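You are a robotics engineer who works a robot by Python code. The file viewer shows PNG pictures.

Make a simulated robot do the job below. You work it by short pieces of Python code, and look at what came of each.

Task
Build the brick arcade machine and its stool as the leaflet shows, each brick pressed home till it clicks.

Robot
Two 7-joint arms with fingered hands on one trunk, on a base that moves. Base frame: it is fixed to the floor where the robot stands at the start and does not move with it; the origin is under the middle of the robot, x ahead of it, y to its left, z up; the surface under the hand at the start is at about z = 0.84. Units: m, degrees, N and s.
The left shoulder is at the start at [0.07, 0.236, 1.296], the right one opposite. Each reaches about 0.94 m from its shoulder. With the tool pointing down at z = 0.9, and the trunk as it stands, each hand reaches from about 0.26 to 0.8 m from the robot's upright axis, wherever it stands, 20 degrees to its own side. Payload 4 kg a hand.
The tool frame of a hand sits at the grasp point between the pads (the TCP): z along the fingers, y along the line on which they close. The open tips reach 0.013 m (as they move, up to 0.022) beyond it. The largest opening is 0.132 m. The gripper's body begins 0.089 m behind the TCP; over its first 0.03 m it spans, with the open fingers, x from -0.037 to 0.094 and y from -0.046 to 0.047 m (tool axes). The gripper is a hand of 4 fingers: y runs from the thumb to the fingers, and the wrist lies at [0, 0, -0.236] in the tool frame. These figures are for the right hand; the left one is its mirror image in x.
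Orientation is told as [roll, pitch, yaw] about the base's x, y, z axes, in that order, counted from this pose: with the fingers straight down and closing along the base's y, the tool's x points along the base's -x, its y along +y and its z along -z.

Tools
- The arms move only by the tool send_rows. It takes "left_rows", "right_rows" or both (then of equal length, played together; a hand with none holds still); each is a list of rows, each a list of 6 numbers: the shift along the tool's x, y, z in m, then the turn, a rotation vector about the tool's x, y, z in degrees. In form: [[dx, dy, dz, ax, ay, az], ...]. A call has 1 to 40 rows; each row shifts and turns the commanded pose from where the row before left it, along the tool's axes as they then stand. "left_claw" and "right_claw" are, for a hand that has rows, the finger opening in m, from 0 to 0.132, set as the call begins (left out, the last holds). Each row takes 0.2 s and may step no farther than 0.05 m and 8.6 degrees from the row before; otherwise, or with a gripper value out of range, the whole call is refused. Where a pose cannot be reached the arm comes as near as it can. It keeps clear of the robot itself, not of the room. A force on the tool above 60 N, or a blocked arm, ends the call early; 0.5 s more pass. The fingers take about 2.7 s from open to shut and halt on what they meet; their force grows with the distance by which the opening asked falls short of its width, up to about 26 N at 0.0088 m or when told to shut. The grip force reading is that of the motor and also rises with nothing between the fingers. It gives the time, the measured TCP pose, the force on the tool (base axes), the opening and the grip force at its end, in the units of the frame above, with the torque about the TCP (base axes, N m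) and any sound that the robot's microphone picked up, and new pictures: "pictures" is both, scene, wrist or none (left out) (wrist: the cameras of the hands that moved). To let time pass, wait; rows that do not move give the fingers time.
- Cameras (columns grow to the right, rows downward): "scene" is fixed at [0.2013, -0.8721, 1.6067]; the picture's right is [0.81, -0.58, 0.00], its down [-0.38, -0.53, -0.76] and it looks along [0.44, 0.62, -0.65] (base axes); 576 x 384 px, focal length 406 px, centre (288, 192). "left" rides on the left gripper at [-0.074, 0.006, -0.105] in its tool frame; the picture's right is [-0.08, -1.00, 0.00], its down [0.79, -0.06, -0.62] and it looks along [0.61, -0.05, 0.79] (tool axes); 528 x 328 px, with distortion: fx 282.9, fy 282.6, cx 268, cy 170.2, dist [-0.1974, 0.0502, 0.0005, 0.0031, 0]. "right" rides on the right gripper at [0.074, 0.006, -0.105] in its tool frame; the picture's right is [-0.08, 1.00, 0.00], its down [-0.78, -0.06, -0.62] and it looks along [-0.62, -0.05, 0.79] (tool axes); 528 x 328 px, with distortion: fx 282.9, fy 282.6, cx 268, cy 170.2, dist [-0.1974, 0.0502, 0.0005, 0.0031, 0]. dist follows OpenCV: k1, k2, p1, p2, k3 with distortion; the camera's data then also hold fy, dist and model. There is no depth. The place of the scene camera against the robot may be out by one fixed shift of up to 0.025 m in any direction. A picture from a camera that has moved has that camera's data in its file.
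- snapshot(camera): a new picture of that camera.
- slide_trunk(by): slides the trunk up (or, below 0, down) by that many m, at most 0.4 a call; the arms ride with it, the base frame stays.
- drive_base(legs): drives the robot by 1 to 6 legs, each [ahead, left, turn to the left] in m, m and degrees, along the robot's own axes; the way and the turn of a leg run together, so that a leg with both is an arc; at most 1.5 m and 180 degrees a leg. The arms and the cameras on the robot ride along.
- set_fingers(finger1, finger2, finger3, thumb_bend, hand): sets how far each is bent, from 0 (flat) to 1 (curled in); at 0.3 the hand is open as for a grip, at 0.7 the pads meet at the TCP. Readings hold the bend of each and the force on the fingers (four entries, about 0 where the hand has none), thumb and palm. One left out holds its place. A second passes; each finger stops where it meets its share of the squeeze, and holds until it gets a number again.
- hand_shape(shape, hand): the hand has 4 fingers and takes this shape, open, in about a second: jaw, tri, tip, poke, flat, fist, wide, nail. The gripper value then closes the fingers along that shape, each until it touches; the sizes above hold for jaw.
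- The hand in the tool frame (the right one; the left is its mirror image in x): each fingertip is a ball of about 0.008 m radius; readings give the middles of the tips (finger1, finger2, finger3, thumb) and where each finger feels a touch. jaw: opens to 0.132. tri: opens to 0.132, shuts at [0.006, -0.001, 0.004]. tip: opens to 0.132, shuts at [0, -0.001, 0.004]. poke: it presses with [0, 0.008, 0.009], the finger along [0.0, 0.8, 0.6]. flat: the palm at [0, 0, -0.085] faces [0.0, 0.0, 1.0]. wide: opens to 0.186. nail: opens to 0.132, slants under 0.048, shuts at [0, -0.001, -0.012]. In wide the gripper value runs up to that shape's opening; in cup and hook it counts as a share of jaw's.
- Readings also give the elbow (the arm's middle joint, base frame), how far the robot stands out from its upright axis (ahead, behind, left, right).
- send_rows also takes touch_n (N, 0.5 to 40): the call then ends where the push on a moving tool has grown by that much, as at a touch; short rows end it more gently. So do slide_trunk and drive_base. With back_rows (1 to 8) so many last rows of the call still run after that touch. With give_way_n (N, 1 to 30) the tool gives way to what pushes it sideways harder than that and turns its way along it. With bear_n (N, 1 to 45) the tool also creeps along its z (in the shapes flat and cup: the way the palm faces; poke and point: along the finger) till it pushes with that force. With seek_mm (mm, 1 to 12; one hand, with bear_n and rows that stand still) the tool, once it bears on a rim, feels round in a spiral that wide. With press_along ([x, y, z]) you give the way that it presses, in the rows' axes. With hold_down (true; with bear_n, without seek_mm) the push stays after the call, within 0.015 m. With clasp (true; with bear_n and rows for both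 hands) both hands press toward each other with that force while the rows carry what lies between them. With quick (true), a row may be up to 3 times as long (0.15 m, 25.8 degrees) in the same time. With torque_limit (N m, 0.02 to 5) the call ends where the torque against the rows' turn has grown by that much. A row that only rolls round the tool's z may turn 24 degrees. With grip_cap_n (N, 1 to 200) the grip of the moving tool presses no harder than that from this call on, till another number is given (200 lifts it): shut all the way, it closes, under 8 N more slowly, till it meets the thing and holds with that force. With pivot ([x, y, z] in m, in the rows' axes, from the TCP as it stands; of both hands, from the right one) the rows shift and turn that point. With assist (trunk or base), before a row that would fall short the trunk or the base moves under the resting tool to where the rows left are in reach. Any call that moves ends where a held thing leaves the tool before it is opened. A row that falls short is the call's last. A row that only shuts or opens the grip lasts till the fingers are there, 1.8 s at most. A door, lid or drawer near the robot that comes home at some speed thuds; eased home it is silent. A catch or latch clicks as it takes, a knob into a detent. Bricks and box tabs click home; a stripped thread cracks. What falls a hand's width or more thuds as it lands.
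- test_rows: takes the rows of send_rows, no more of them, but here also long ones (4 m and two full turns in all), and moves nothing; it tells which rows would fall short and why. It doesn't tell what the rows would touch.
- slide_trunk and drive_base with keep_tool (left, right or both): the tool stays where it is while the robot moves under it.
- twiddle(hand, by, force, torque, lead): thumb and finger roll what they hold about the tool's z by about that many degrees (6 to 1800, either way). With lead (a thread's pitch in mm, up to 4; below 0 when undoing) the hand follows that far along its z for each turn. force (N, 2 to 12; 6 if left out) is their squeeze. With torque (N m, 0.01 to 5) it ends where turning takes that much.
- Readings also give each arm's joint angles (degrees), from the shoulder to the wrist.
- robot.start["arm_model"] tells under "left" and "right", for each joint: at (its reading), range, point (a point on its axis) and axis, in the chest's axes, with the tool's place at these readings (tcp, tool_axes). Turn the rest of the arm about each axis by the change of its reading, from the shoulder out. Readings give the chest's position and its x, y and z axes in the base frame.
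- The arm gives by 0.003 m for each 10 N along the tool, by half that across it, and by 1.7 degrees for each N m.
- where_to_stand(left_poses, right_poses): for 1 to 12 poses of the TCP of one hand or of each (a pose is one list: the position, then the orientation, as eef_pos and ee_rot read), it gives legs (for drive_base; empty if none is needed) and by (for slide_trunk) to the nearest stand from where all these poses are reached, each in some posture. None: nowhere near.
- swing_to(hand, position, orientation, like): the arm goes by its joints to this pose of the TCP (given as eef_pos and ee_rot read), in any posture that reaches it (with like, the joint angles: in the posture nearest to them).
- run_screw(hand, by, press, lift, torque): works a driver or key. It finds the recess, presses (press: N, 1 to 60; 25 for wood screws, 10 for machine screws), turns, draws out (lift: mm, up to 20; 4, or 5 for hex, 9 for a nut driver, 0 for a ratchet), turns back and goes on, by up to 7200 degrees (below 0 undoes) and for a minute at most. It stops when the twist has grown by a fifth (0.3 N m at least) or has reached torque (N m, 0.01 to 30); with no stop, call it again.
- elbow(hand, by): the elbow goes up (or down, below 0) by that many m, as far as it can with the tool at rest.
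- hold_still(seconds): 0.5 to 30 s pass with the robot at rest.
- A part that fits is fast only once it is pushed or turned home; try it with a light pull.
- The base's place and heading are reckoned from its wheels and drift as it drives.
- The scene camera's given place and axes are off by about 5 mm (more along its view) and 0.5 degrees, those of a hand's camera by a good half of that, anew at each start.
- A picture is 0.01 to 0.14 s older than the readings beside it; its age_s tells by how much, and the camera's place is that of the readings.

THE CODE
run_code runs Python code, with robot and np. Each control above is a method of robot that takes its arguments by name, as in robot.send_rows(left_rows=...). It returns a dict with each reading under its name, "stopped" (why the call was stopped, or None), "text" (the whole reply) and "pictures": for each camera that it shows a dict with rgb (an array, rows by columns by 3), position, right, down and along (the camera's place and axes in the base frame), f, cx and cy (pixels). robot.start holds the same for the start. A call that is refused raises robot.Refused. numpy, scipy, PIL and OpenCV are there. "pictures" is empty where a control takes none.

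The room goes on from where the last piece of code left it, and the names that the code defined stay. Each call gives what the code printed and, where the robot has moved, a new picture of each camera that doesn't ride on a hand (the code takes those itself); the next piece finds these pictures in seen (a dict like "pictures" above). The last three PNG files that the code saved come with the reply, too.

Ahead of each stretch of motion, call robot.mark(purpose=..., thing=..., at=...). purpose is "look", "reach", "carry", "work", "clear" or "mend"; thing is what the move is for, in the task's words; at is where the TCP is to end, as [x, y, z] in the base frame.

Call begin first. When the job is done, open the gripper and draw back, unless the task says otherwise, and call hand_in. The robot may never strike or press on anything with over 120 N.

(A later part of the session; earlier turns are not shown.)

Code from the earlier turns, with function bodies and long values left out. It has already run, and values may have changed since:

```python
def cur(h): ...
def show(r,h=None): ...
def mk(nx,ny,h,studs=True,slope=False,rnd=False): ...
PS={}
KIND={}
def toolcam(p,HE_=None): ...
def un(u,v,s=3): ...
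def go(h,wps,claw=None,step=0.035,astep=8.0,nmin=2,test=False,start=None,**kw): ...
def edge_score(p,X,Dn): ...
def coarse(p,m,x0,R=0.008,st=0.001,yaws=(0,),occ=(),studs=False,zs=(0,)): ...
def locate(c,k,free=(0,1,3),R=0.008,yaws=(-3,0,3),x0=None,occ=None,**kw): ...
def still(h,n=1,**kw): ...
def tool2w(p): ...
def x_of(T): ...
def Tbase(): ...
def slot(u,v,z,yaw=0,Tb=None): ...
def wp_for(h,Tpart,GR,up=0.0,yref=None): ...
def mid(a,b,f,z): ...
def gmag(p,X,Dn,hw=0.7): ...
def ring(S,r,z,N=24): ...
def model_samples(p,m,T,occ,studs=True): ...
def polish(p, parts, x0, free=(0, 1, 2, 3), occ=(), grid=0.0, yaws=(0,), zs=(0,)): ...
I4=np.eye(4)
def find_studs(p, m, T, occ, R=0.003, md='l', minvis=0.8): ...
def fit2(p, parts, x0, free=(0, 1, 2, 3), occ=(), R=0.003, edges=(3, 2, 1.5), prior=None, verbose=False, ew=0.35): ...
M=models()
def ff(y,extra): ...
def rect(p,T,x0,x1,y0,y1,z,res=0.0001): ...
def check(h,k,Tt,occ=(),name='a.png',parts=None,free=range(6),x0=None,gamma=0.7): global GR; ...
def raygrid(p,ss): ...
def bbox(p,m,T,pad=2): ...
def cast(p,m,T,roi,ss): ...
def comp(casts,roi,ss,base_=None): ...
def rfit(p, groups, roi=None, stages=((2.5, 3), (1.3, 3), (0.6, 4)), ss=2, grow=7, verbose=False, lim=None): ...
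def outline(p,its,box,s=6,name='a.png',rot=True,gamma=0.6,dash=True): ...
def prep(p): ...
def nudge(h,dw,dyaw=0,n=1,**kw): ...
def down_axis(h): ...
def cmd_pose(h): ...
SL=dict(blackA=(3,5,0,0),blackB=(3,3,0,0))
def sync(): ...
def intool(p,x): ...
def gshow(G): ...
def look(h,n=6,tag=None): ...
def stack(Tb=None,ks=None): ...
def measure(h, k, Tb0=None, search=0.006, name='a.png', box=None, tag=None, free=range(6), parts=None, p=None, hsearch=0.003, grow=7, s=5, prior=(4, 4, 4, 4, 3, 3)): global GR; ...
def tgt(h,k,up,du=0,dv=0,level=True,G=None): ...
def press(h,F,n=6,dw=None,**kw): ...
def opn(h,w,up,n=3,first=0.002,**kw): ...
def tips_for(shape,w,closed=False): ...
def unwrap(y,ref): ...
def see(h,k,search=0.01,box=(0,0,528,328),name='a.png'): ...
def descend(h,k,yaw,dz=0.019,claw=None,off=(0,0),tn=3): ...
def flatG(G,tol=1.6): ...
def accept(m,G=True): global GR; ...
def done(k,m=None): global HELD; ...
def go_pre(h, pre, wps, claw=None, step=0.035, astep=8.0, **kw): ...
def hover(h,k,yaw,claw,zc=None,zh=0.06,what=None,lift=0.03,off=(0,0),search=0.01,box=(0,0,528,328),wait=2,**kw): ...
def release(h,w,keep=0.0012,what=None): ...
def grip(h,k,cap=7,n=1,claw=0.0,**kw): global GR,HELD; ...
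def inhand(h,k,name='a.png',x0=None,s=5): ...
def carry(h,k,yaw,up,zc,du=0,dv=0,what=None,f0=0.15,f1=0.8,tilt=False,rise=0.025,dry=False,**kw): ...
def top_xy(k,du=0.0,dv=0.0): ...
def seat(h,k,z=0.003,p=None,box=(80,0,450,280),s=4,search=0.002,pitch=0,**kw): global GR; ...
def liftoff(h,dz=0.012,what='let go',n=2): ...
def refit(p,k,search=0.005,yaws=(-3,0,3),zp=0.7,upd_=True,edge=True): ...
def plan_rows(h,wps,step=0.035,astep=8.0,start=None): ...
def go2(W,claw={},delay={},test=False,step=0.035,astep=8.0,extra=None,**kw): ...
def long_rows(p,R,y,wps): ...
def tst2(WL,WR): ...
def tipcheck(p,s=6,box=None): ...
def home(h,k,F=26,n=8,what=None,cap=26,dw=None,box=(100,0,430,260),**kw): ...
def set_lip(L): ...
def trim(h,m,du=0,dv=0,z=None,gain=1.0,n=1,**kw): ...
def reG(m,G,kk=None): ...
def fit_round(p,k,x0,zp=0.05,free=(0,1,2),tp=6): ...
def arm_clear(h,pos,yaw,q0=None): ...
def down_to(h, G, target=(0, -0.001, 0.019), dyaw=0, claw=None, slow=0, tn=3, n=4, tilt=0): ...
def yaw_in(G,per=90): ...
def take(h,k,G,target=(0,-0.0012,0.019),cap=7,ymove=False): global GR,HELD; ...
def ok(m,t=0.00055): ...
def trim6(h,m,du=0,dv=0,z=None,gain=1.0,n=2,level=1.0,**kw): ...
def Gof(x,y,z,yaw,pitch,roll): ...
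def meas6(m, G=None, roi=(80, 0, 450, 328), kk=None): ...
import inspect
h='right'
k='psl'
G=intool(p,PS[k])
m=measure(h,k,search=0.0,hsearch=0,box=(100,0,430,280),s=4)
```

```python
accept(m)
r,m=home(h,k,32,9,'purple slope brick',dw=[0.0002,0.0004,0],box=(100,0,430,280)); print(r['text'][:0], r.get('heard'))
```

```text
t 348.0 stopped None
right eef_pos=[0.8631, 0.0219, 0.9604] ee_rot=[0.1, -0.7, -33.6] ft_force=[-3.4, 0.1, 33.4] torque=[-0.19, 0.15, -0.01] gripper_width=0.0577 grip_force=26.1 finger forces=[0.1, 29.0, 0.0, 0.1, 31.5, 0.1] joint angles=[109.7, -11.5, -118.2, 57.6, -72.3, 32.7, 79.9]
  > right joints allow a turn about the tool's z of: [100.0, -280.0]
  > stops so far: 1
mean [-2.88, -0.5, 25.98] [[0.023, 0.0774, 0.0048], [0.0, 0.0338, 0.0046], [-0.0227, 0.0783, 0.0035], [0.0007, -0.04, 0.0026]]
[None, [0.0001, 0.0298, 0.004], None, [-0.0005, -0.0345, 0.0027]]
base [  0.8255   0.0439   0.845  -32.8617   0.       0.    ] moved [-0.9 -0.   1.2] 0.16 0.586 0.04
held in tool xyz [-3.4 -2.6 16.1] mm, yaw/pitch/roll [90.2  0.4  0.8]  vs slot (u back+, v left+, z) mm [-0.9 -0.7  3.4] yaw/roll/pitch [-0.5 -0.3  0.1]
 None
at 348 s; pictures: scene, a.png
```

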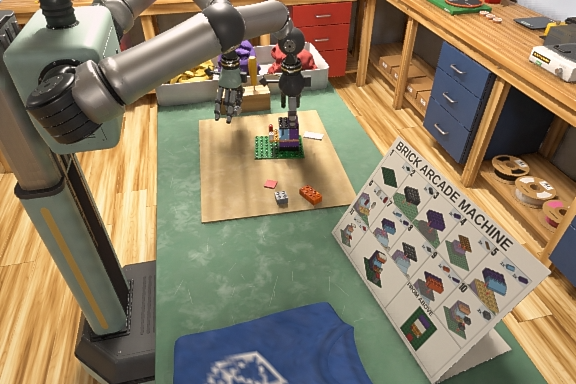

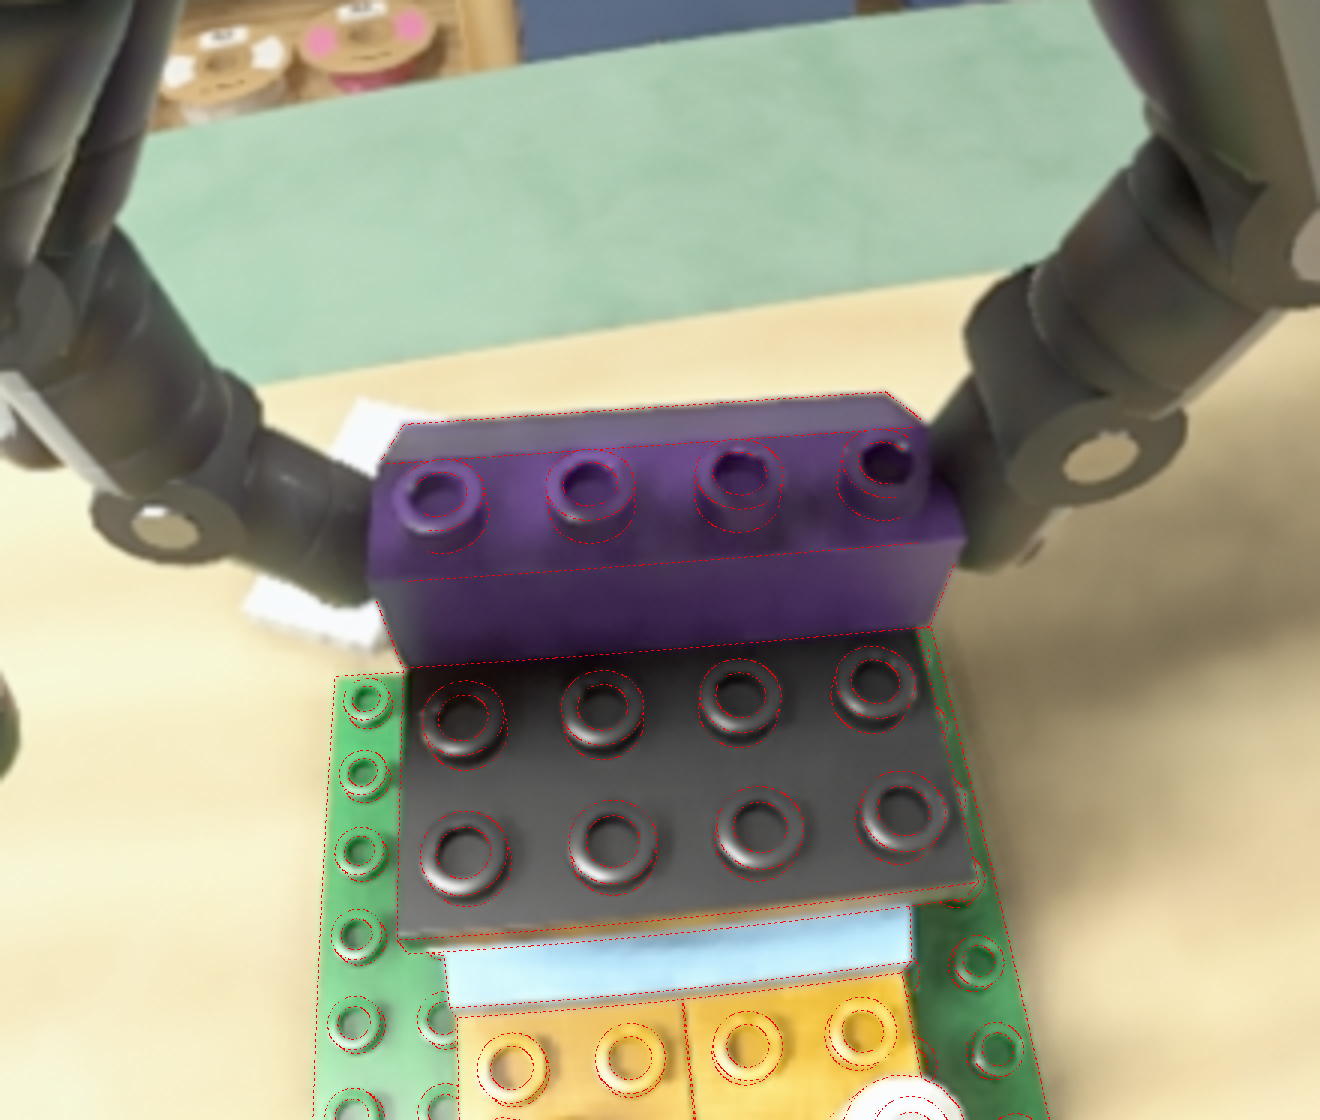

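```python
m6=meas6(m)
c=m['c']; top=[(M[KIND[j]],slot(*SL[j],Tb=I4)) for j in ('blk44',)]
X,info=rfit(c,[dict(x=m['xb'],free=(0,1,2,3),parts=top),dict(x=m['xk'],free=range(6),parts=[(M['sl'],I4)],prior=(4,4,4,4,5,5))],roi=(150,60,400,240),stages=((1.2,2),(0.7,4)),grow=3)
m2=dict(m); m2['xb']=X[0]; print(X[0]); reG(m2,intool(m['p'],X[1]))
print(cmd_pose(h)[0],cur(h)[0]); print(r['text'])
outline(c,[],(170,90,360,220),8,'a.png',gamma=0.5)
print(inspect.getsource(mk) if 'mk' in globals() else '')
```

```text
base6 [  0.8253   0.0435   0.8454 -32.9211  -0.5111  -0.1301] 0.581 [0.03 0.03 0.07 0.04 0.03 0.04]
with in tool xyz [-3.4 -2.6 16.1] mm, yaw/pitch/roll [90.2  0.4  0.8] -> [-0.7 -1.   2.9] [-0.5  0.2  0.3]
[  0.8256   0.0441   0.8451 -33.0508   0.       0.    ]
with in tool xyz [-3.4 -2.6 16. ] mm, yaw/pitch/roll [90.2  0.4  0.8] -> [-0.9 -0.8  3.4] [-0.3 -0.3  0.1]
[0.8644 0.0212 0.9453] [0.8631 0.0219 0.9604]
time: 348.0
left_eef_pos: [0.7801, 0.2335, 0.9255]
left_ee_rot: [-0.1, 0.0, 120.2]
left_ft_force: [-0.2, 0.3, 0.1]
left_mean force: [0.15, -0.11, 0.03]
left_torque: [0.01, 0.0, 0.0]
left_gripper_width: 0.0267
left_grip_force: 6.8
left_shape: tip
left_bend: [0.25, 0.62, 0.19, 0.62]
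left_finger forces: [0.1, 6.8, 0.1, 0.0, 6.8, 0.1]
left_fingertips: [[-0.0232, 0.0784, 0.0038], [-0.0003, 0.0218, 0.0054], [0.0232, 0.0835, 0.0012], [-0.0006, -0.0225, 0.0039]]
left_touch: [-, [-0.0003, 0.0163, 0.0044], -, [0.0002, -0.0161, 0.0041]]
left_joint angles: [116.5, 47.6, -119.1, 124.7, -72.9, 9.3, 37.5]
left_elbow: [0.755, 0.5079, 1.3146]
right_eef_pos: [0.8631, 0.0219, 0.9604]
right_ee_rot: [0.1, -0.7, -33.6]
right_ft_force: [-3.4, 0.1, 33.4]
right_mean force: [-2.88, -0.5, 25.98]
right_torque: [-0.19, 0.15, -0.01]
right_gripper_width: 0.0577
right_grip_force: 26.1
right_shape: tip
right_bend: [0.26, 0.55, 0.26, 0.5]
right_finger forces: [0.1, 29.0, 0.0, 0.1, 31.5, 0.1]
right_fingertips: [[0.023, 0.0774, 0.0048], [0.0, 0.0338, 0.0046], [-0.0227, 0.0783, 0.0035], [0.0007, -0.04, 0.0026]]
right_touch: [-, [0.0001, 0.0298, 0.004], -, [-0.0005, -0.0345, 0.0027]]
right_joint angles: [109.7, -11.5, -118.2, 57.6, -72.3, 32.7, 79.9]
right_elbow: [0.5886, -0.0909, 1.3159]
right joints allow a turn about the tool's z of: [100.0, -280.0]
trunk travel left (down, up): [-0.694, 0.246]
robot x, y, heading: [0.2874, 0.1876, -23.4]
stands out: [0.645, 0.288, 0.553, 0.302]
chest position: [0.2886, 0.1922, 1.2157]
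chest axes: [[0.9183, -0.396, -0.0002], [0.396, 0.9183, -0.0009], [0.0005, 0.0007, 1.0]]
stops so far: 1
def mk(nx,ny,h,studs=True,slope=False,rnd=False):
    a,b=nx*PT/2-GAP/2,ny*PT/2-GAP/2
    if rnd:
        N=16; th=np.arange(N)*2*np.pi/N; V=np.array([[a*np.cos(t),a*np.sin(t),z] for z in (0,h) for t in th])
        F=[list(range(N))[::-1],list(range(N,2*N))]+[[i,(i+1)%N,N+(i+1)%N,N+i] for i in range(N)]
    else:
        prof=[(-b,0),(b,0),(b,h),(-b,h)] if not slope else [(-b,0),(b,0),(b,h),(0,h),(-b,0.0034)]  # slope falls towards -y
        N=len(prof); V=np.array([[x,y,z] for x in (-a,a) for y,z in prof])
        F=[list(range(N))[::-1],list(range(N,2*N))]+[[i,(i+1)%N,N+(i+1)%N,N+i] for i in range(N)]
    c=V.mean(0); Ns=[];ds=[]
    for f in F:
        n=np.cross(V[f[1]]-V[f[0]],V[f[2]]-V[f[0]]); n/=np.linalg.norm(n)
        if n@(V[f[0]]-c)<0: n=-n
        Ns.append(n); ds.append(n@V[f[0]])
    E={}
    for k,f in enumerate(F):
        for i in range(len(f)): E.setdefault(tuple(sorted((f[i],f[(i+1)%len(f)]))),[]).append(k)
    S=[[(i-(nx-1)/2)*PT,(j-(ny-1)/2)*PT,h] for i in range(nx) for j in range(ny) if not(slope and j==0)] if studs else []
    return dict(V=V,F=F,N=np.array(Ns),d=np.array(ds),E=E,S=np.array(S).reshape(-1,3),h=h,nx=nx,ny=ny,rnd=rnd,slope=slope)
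at 348 s; pictures: scene, a.png
```

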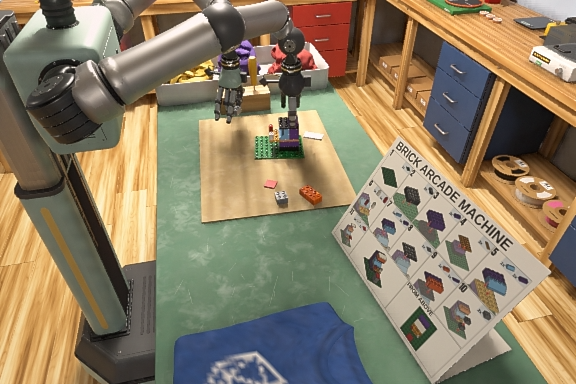

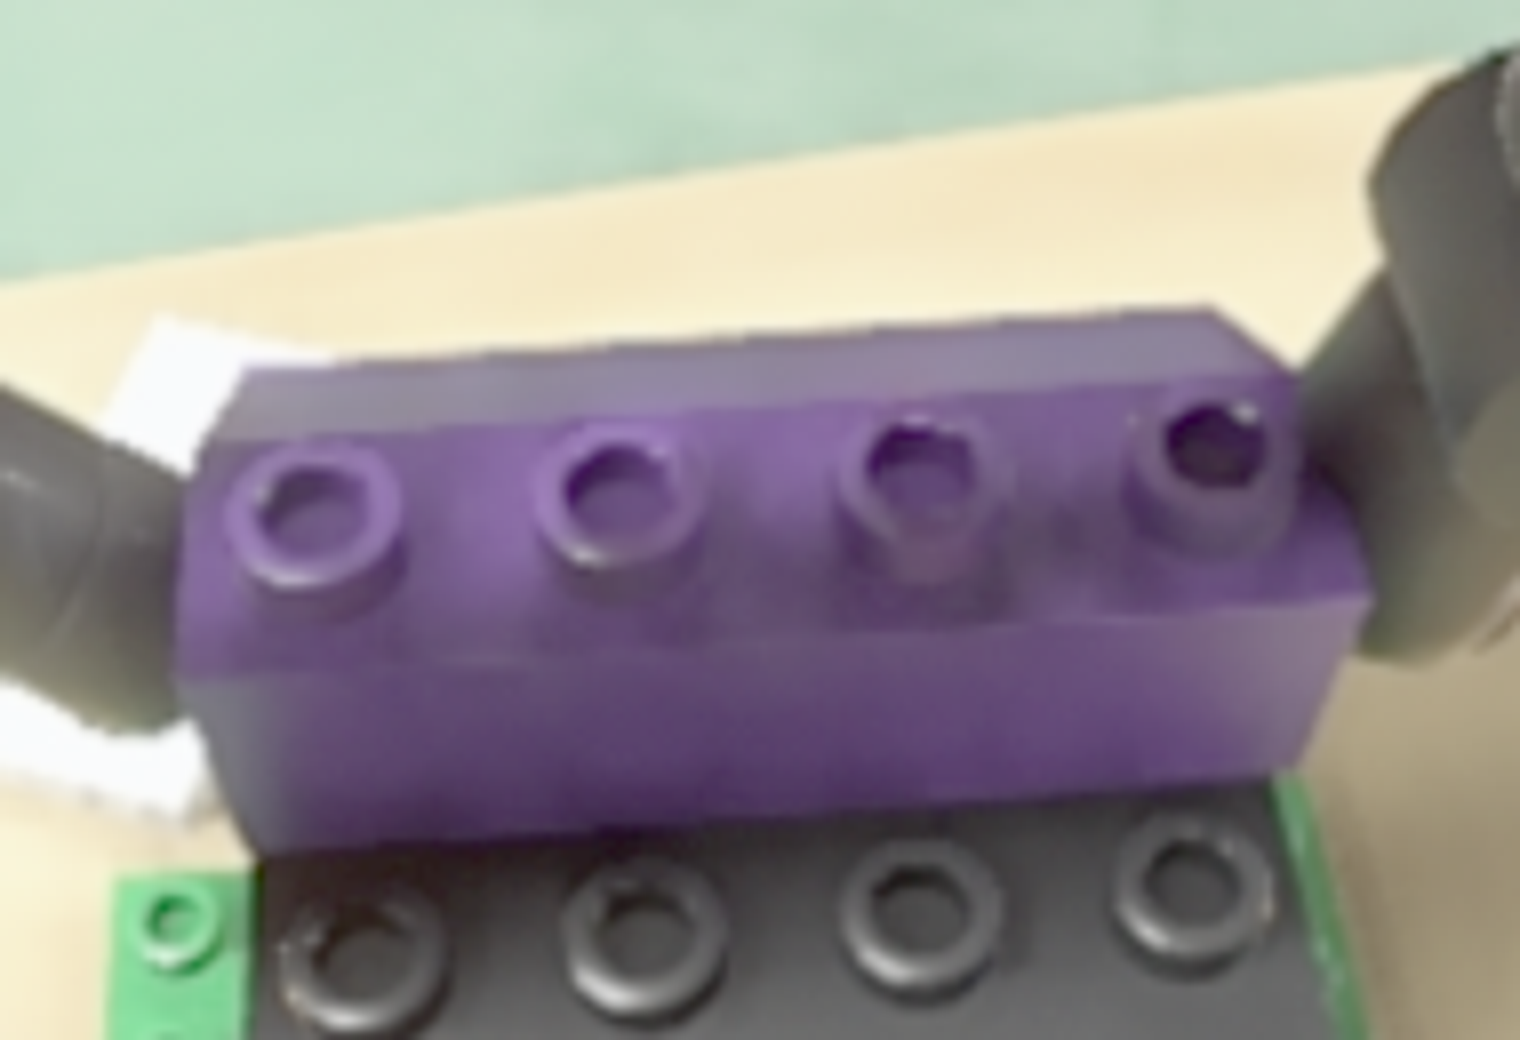

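```python
robot.mark(purpose='mend',thing='purple slope brick',at=[0.8645,0.0218,0.9625])
pc=cmd_pose(h)[0]; p0=cur(h)[0]
r=nudge(h,[0,0,p0[2]+0.0015-pc[2]],n=2); show(r,h)
m=seat(h,k,0.005,box=(100,0,430,280),prior=(4,4,4,4,5,5)); m6=meas6(m); print(cmd_pose(h)[0])
```

```text
t 348.8 stopped None
right eef_pos=[0.865, 0.0216, 0.9615] ee_rot=[0.0, -0.1, -33.5] ft_force=[-0.6, -0.5, 0.8] torque=[-0.02, 0.03, 0.01] gripper_width=0.0584 grip_force=26.4 finger forces=[0.1, 24.9, 0.0, 0.0, 25.6, 0.0] joint angles=[110.1, -11.2, -117.6, 58.1, -72.8, 32.8, 79.9]
  > right joints allow a turn about the tool's z of: [100.0, -280.0]
  > stops so far: 1
base [  0.8257   0.0438   0.8449 -33.1121   0.       0.    ] moved [-0.6 -0.2  1.1] -0.09 0.598 0.03
held in tool xyz [-3.7 -3.  18. ] mm, yaw/pitch/roll [90.1  0.4  0.1]  vs slot (u back+, v left+, z) mm [ 0.7 -0.2  2.6] yaw/roll/pitch [-0.3 -0.4  0. ]
base6 [  0.8255   0.0431   0.8453 -33.2165  -0.6949  -0.2202] 0.596 [0.03 0.03 0.07 0.04 0.04 0.04]
with in tool xyz [-3.7 -3.  18. ] mm, yaw/pitch/roll [90.1  0.4  0.1] -> [ 0.9 -0.6  2.1] [-0.2  0.3  0.2]
[0.8643 0.0211 0.9617]
at 349 s; pictures: scene, a.png
```

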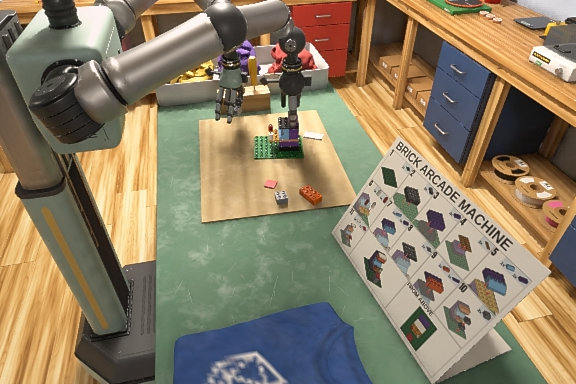

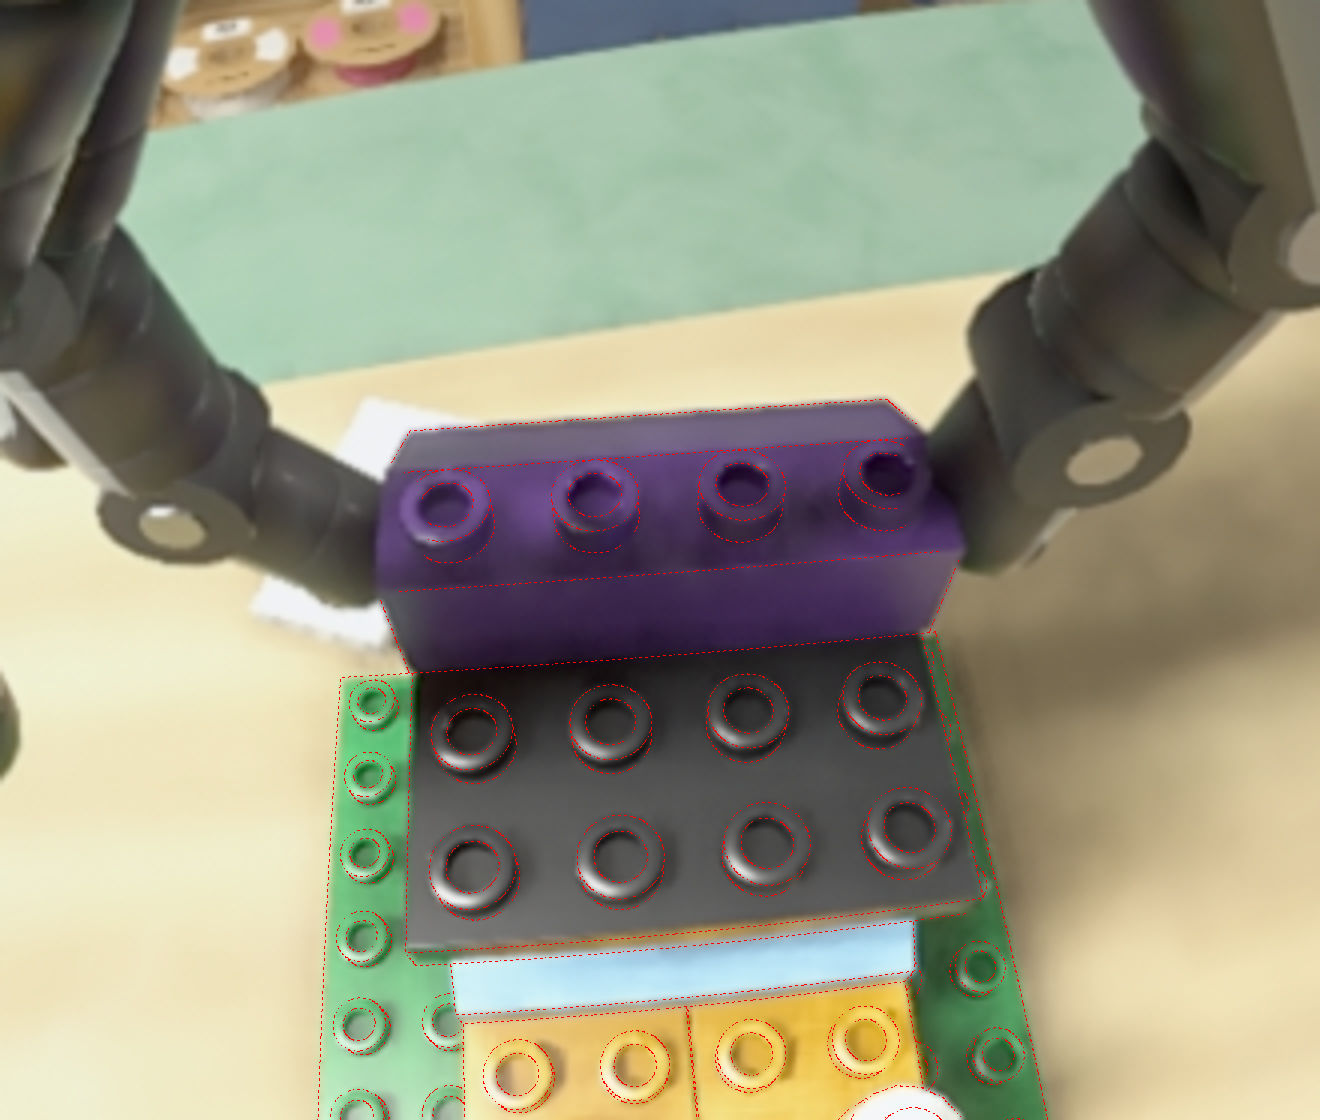

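```python
accept(m,False)
r,m=home(h,k,33,9,'purple slope brick',dw=[0.0008,0.0004,0],box=(100,0,430,280))
```

```text
t 350.9 stopped None
right eef_pos=[0.8648, 0.022, 0.9555] ee_rot=[0.2, -0.7, -33.6] ft_force=[-2.0, -1.6, 33.2] torque=[-0.18, 0.1, 0.08] gripper_width=0.0588 grip_force=25.9 finger forces=[0.1, 28.5, 0.1, 0.0, 30.5, 0.1] joint angles=[109.0, -11.8, -118.1, 57.0, -72.5, 32.2, 79.6]
  > right joints allow a turn about the tool's z of: [100.0, -280.0]
  > heard: click
  > stops so far: 1
mean [-2.26, -0.61, 27.25] [[0.023, 0.0774, 0.0048], [0.0, 0.0338, 0.0046], [-0.0227, 0.0783, 0.0035], [-0.0004, -0.0391, 0.0035]]
[None, [-0.0002, 0.028, 0.0046], None, [0.0008, -0.0345, 0.0028]]
base [  0.8256   0.0445   0.8446 -33.1226   0.       0.    ] moved [-0.1  0.7 -0.3] -0.01 0.57 0.03
held in tool xyz [-3.2 -2.8 15.4] mm, yaw/pitch/roll [90.5  0.2  1.3]  vs slot (u back+, v left+, z) mm [ 0.5 -0.2 -0.5] yaw/roll/pitch [0.  0.  0.6]
at 351 s; pictures: scene, a.png
```

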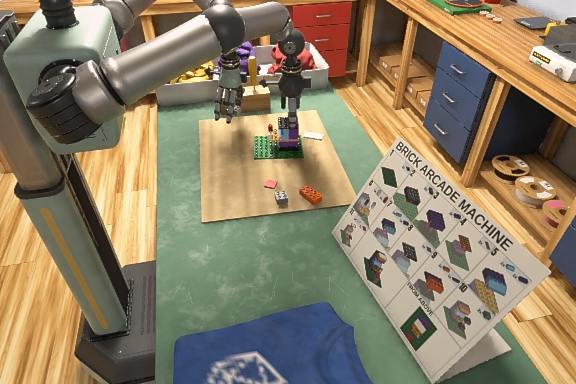

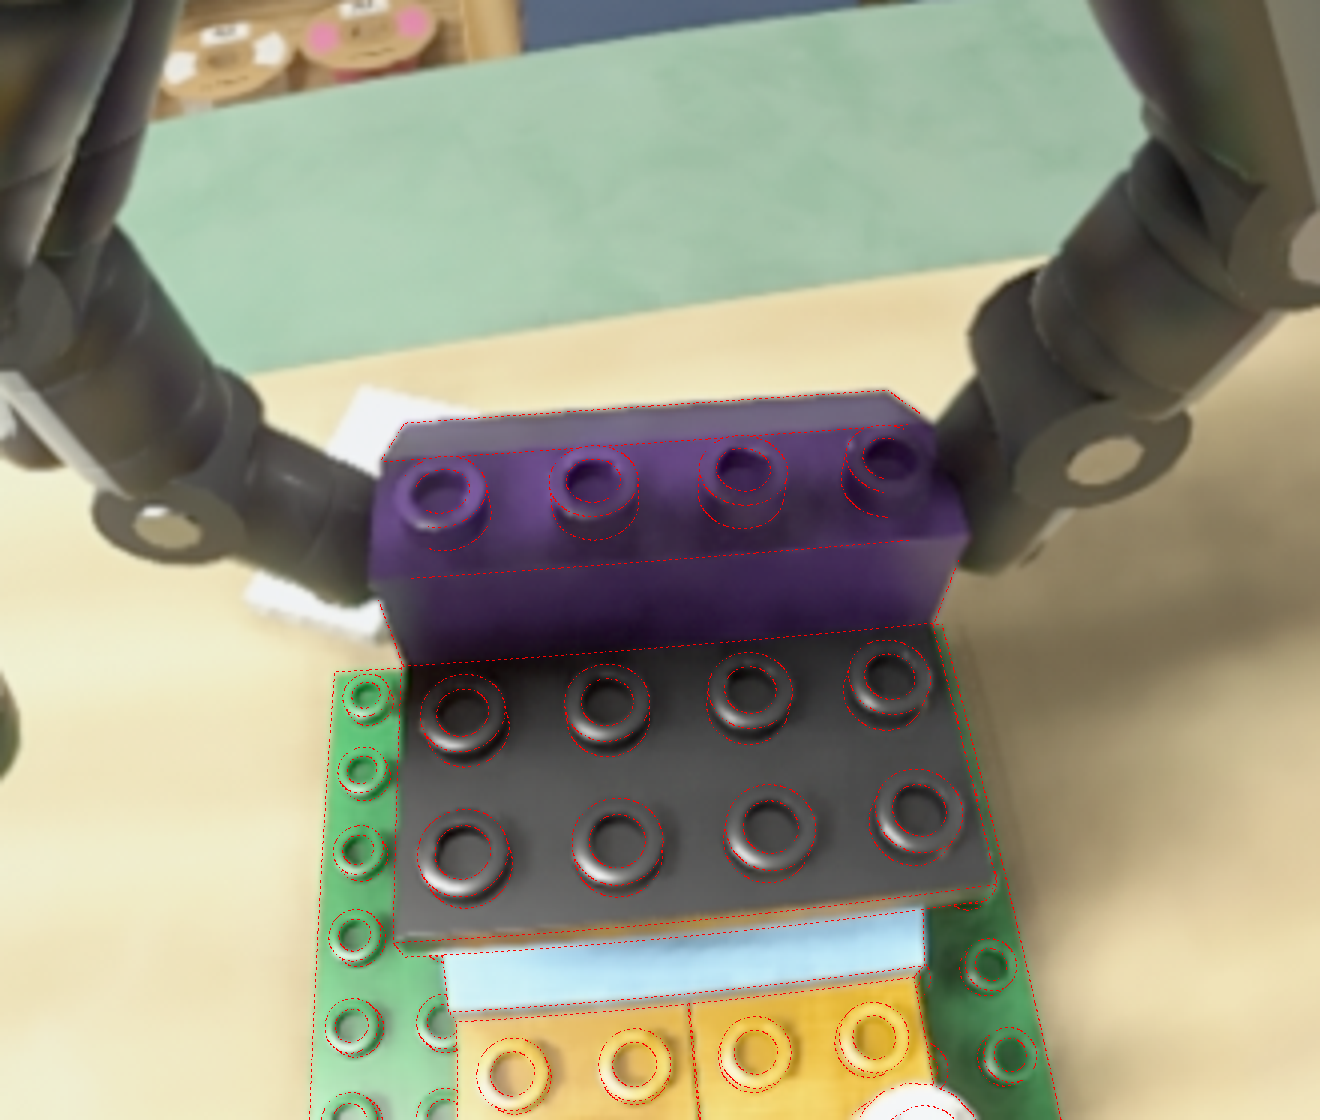

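```python
done(k,m)
release(h,0.078,what='purple slope brick')
k='orange'
p=hover(h,k,1.2,0.078,zc=1.0,lift=0.036,what='orange 2x4 brick',wait=0)
G=intool(p,PS[k]); print(yaw_in(G))
```

```text
t 353.3 stopped None
right eef_pos=[0.8657, 0.0236, 0.9567] ee_rot=[0.2, -0.2, -33.5] ft_force=[0.6, 0.5, -0.8] torque=[0.02, 0.01, 0.0] gripper_width=0.0839 grip_force=0.1 finger forces=[0.0, 0.1, 0.0, 0.0, 0.1, 0.1] joint angles=[109.4, -11.3, -117.4, 57.7, -72.8, 32.2, 79.6]
  > right joints allow a turn about the tool's z of: [100.0, -280.0]
  > stops so far: 1
[[0.0235, 0.0967, -0.0077], [-0.0001, 0.0473, 0.0055], [-0.0239, 0.0968, -0.0069], [-0.0003, -0.0515, 0.004]]
t 356.0 stopped None
right eef_pos=[0.7537, -0.2177, 0.9042] ee_rot=[-0.1, 0.0, 1.0] ft_force=[0.8, 0.8, 0.4] torque=[0.0, 0.0, 0.03] gripper_width=0.0789 grip_force=0.0 finger forces=[0.1, 0.0, 0.1, 0.1, 0.0, 0.0] joint angles=[112.5, 25.9, -126.8, 89.1, -63.6, 20.3, 37.1]
  > right joints allow a turn about the tool's z of: [140.0, -220.0]
  > stops so far: 1
orange edge [  0.7541  -0.2163   0.8439 -89.0538] render [  0.7538  -0.2163   0.8444 -88.8209] moved [-0.7  1.2  0.5] 0.621 0.03
    in tool xyz [-0.1  1.5 59.8] mm, yaw/pitch/roll [-89.8   0.1   0. ]
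0.17905472229517727
at 356 s; pictures: scene, a.png
```

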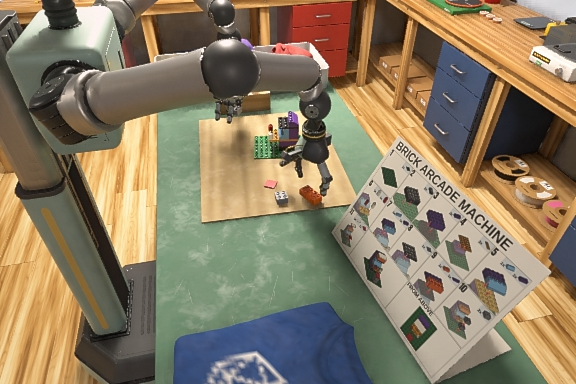

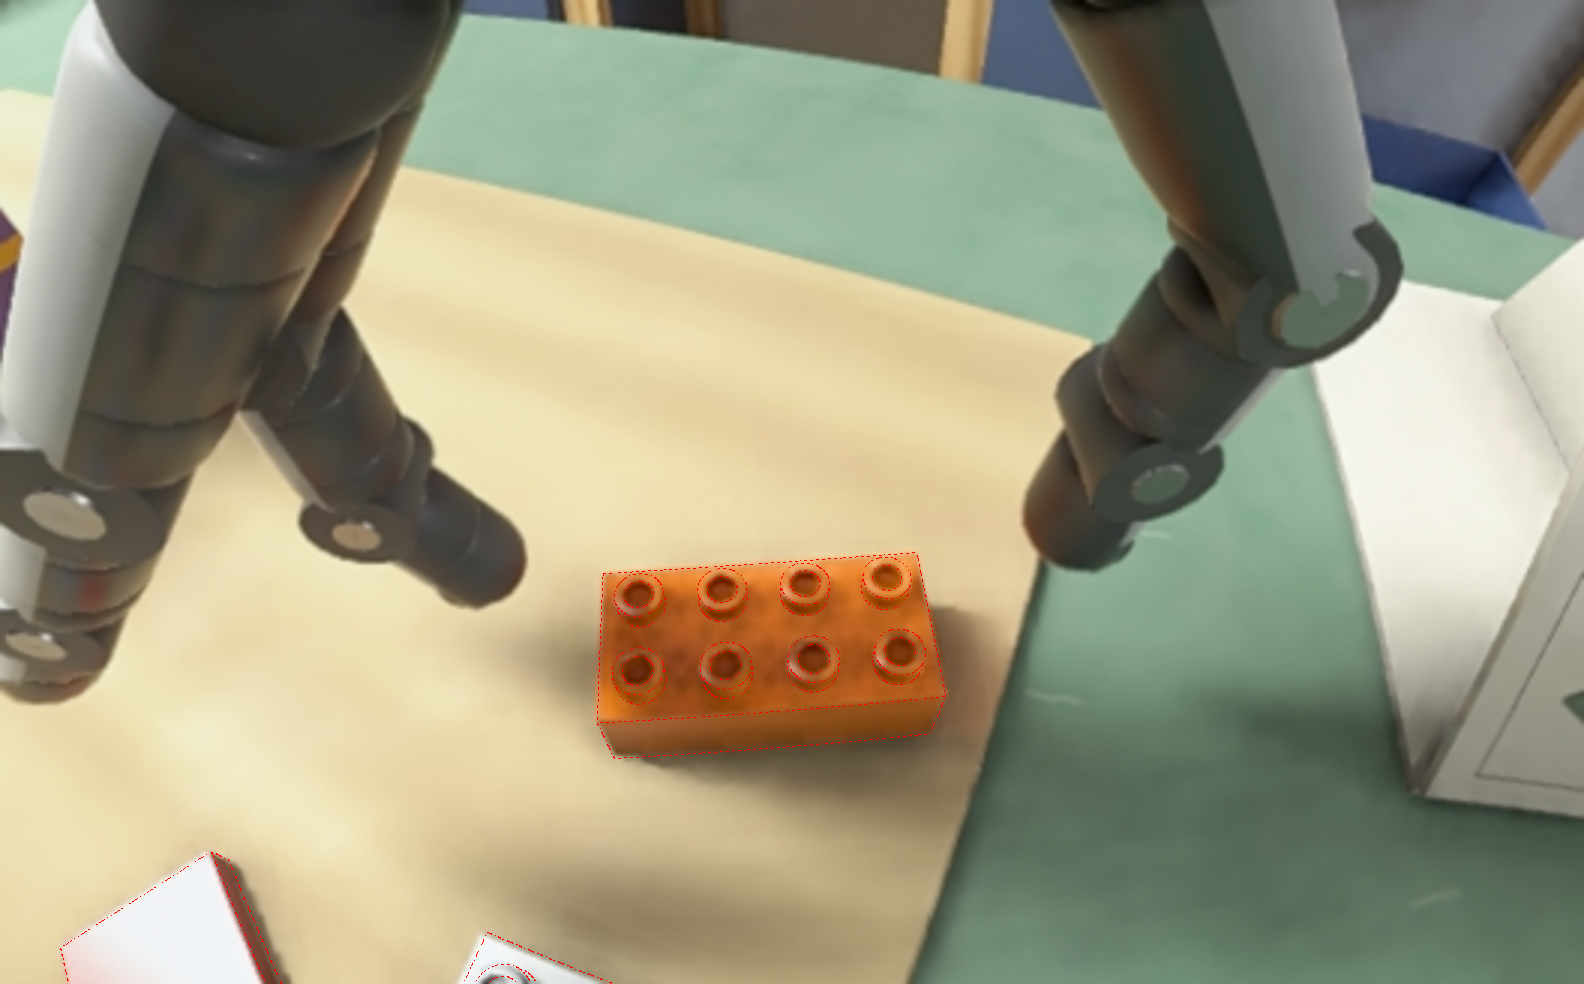

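```python
r=down_to(h,G,(0,-0.0018,0.0188),yaw_in(G),None,0)
p=see(h,k,0.003,(120,40,420,240)); G=intool(p,PS[k]); print(r[h+'_fingertips'])
```

```text
t 358.7 stopped None
right eef_pos=[0.7546, -0.214, 0.8618] ee_rot=[-0.1, 0.1, 1.1] ft_force=[-0.2, 0.4, -0.4] torque=[0.01, 0.01, 0.0] gripper_width=0.0789 grip_force=0.1 finger forces=[0.0, 0.1, 0.0, 0.0, 0.1, 0.0] joint angles=[107.6, 24.9, -127.2, 87.3, -61.0, 17.1, 37.1]
  > right joints allow a turn about the tool's z of: [140.0, -220.0]
  > stops so far: 1
orange edge [  0.7537  -0.2156   0.8444 -88.7885] render [  0.7534  -0.2156   0.8449 -88.8846] moved [-0.4  0.7  0.5] 0.684 0.03
    in tool xyz [ 1.2 -1.5 16.9] mm, yaw/pitch/roll [-90.    0.1   0.1]
[[0.0233, 0.1021, -0.0119], [-0.0001, 0.0473, 0.0055], [-0.0236, 0.1005, -0.01], [0.0002, -0.0487, 0.0032]]
at 359 s; pictures: scene, a.png
```

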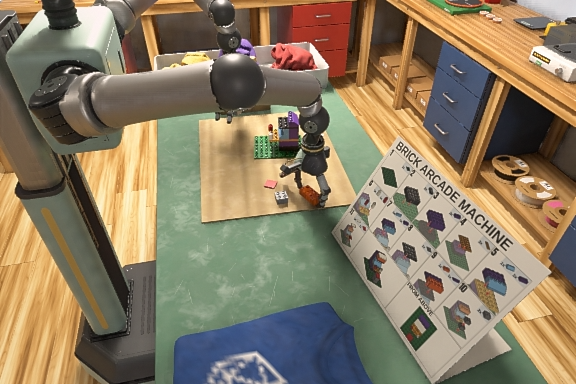

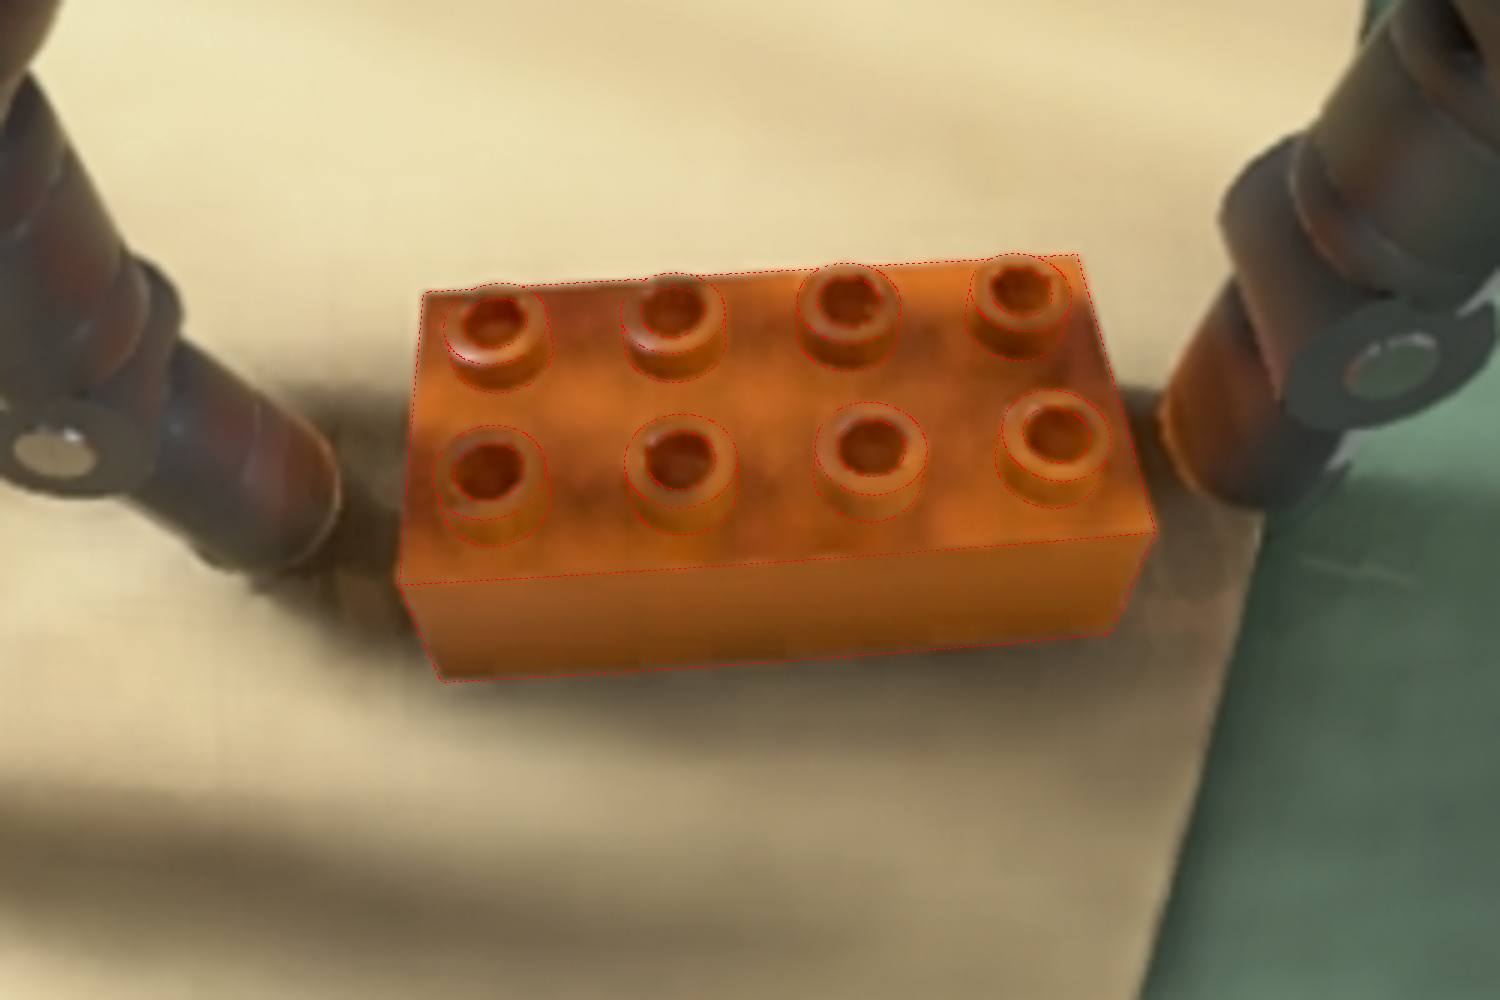

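```python
r=take(h,k,G,(0.0008,-0.002,0.0186))
r=carry(h,k,-33.1,0.026,1.005,du=-0.004,what='orange 2x4 brick',f0=0.2,f1=0.8,rise=0.03)
m=measure(h,k,box=(100,0,430,300),s=4); m6=meas6(m)
```

```text
t 360.9 stopped None
right eef_pos=[0.7528, -0.215, 0.8625] ee_rot=[-0.1, 0.1, 1.1] ft_force=[-0.5, -0.3, 0.1] torque=[0.0, 0.0, 0.01] gripper_width=0.0587 grip_force=6.8 finger forces=[0.0, 6.1, 0.0, 0.0, 6.1, 0.0] joint angles=[107.9, 25.2, -127.1, 87.7, -61.1, 17.1, 37.2]
  > right joints allow a turn about the tool's z of: [140.0, -220.0]
  > stops so far: 1
[[0.0227, 0.0941, -0.0055], [-0.0005, 0.0365, 0.0049], [-0.0229, 0.0951, -0.0048], [-0.0001, -0.0411, 0.0024]] [None, [0.0001, 0.0302, 0.0051], None, [0.0003, -0.0325, 0.0024]]
to [  0.8375   0.0392   0.9852 -33.138    0.       0.    ]
t 364.2 stopped None
right eef_pos=[0.8367, 0.039, 0.9873] ee_rot=[0.2, -0.1, -32.7] ft_force=[0.2, -0.2, -0.2] torque=[0.03, 0.0, -0.02] gripper_width=0.0586 grip_force=7.3 finger forces=[0.0, 6.4, 0.0, 0.0, 6.4, 0.0] joint angles=[114.5, -8.4, -114.7, 68.1, -72.2, 32.6, 85.8]
  > right joints allow a turn about the tool's z of: [90.0, -160.0]
  > stops so far: 1
[[0.023, 0.0891, -0.0009], [-0.0005, 0.0365, 0.0049], [-0.023, 0.0812, 0.0039], [-0.0001, -0.0411, 0.0024]]
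base [  0.8248   0.0451   0.8459 -33.2858   0.       0.    ] moved [-0.8  0.5  1.3] -0.16 0.569 0.05
held in tool xyz [-0.4 -2.3 19. ] mm, yaw/pitch/roll [-90.4  -0.6  -0.9]  vs slot (u back+, v left+, z) mm [-2.3 -0.8 26.4] yaw/roll/pitch [ 0.2  0.4 -0.8]
base6 [  0.8244   0.0451   0.846  -33.3033  -0.2899   0.351 ] 0.515 [0.05 0.04 0.09 0.04 0.05 0.06]
with in tool xyz [-0.4 -2.3 19. ] mm, yaw/pitch/roll [-90.4  -0.6  -0.9] -> [-2.7 -1.3 26.4] [ 0.2  0.1 -0.5]
at 364 s; pictures: scene, a.png
```

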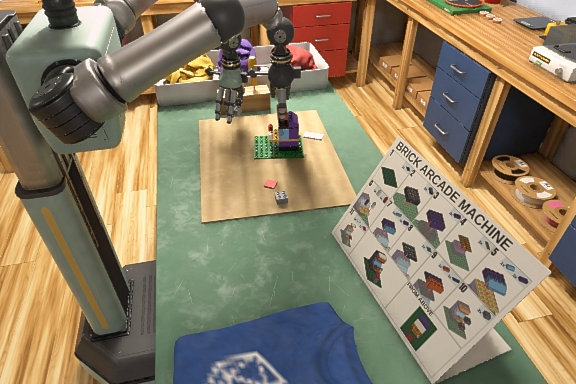

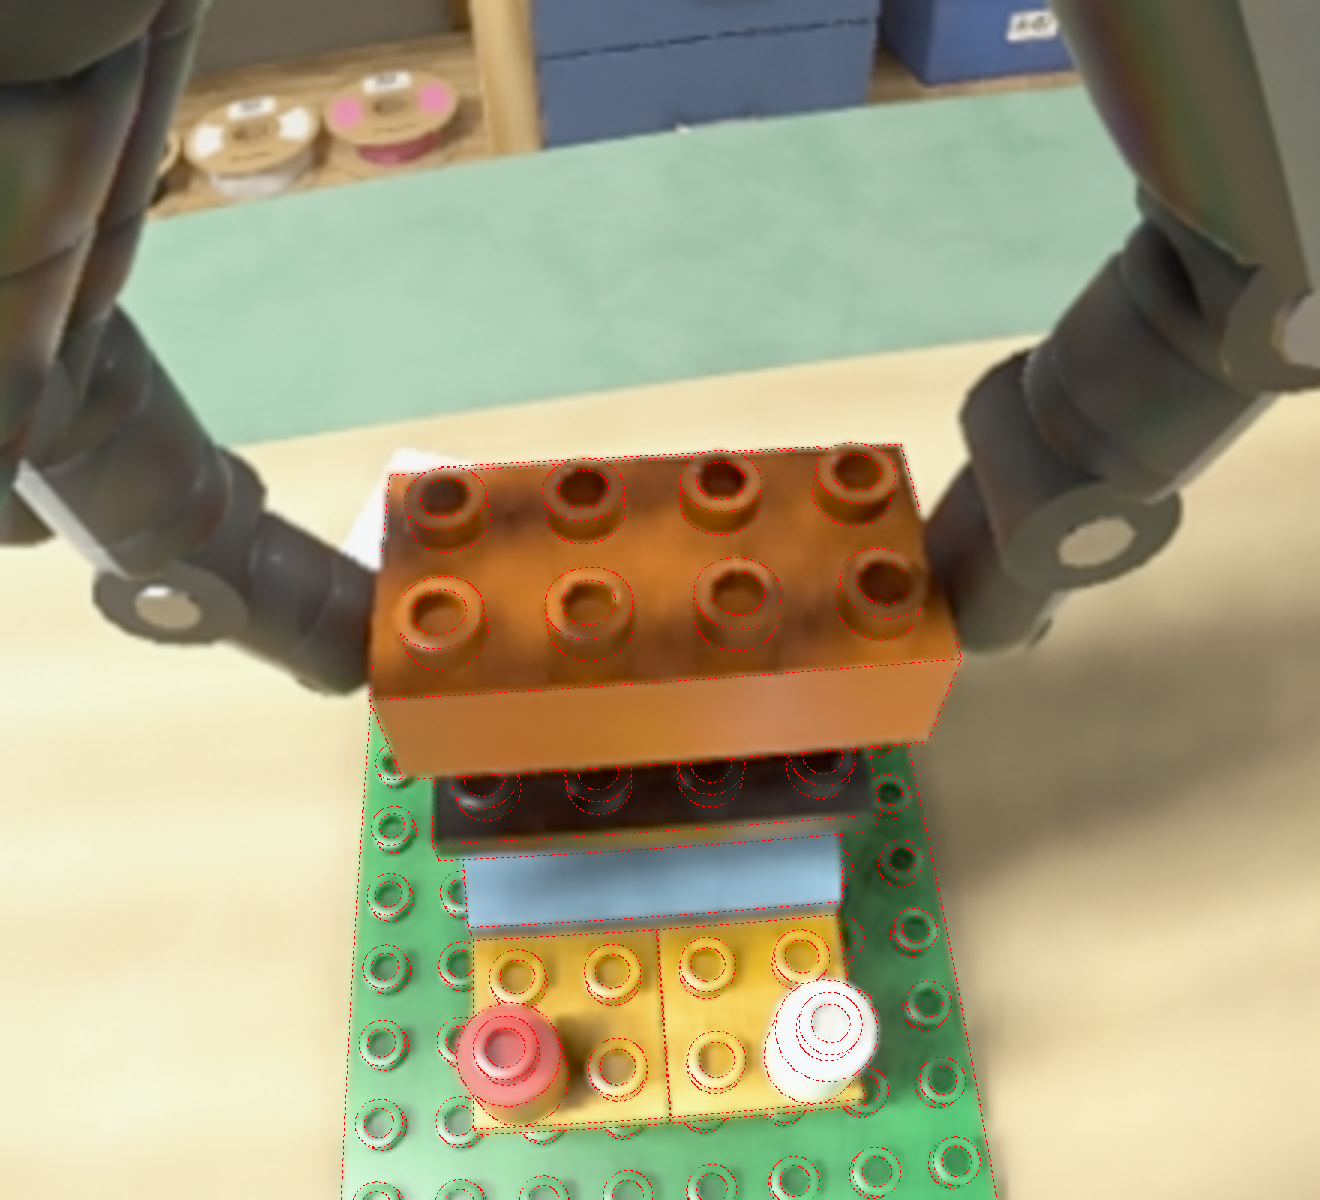

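```python
accept(m)
robot.mark(purpose='carry',thing='orange 2x4 brick',at=[0.839,0.038,0.961])
r=trim(h,m,du=-0.0015,dv=0.0003,z=0.007,n=4,touch_n=3)
m=measure(h,k,search=0.002,hsearch=0,box=(100,0,430,300),s=4); m6=meas6(m)
```

```text
t 365.4 stopped None
right eef_pos=[0.8411, 0.0404, 0.9678] ee_rot=[0.1, 0.0, -33.2] ft_force=[-0.1, -0.8, -0.1] torque=[-0.01, 0.01, 0.0] gripper_width=0.0586 grip_force=7.3 finger forces=[0.1, 6.3, 0.0, 0.0, 6.4, 0.0] joint angles=[113.3, -9.2, -116.7, 67.8, -69.9, 32.4, 87.3]
  > right joints allow a turn about the tool's z of: [90.0, -150.0]
  > stops so far: 1
base [  0.827    0.0452   0.8454 -33.1775   0.       0.    ] moved [ 2.2  0.1 -0.5] 0.11 0.566 0.02
held in tool xyz [-0.4 -2.3 18.8] mm, yaw/pitch/roll [-90.3  -0.4  -0.5]  vs slot (u back+, v left+, z) mm [-1.2  1.5  7.7] yaw/roll/pitch [-0.3  0.3 -0.5]
base6 [  0.8268   0.0452   0.8454 -33.273   -0.1483   0.202 ] 0.534 [0.04 0.04 0.05 0.04 0.04 0.05]
with in tool xyz [-0.4 -2.3 18.8] mm, yaw/pitch/roll [-90.3  -0.4  -0.5] -> [-1.4  1.3  7.7] [-0.2  0.1 -0.3]
at 365 s; pictures: scene, a.png
```

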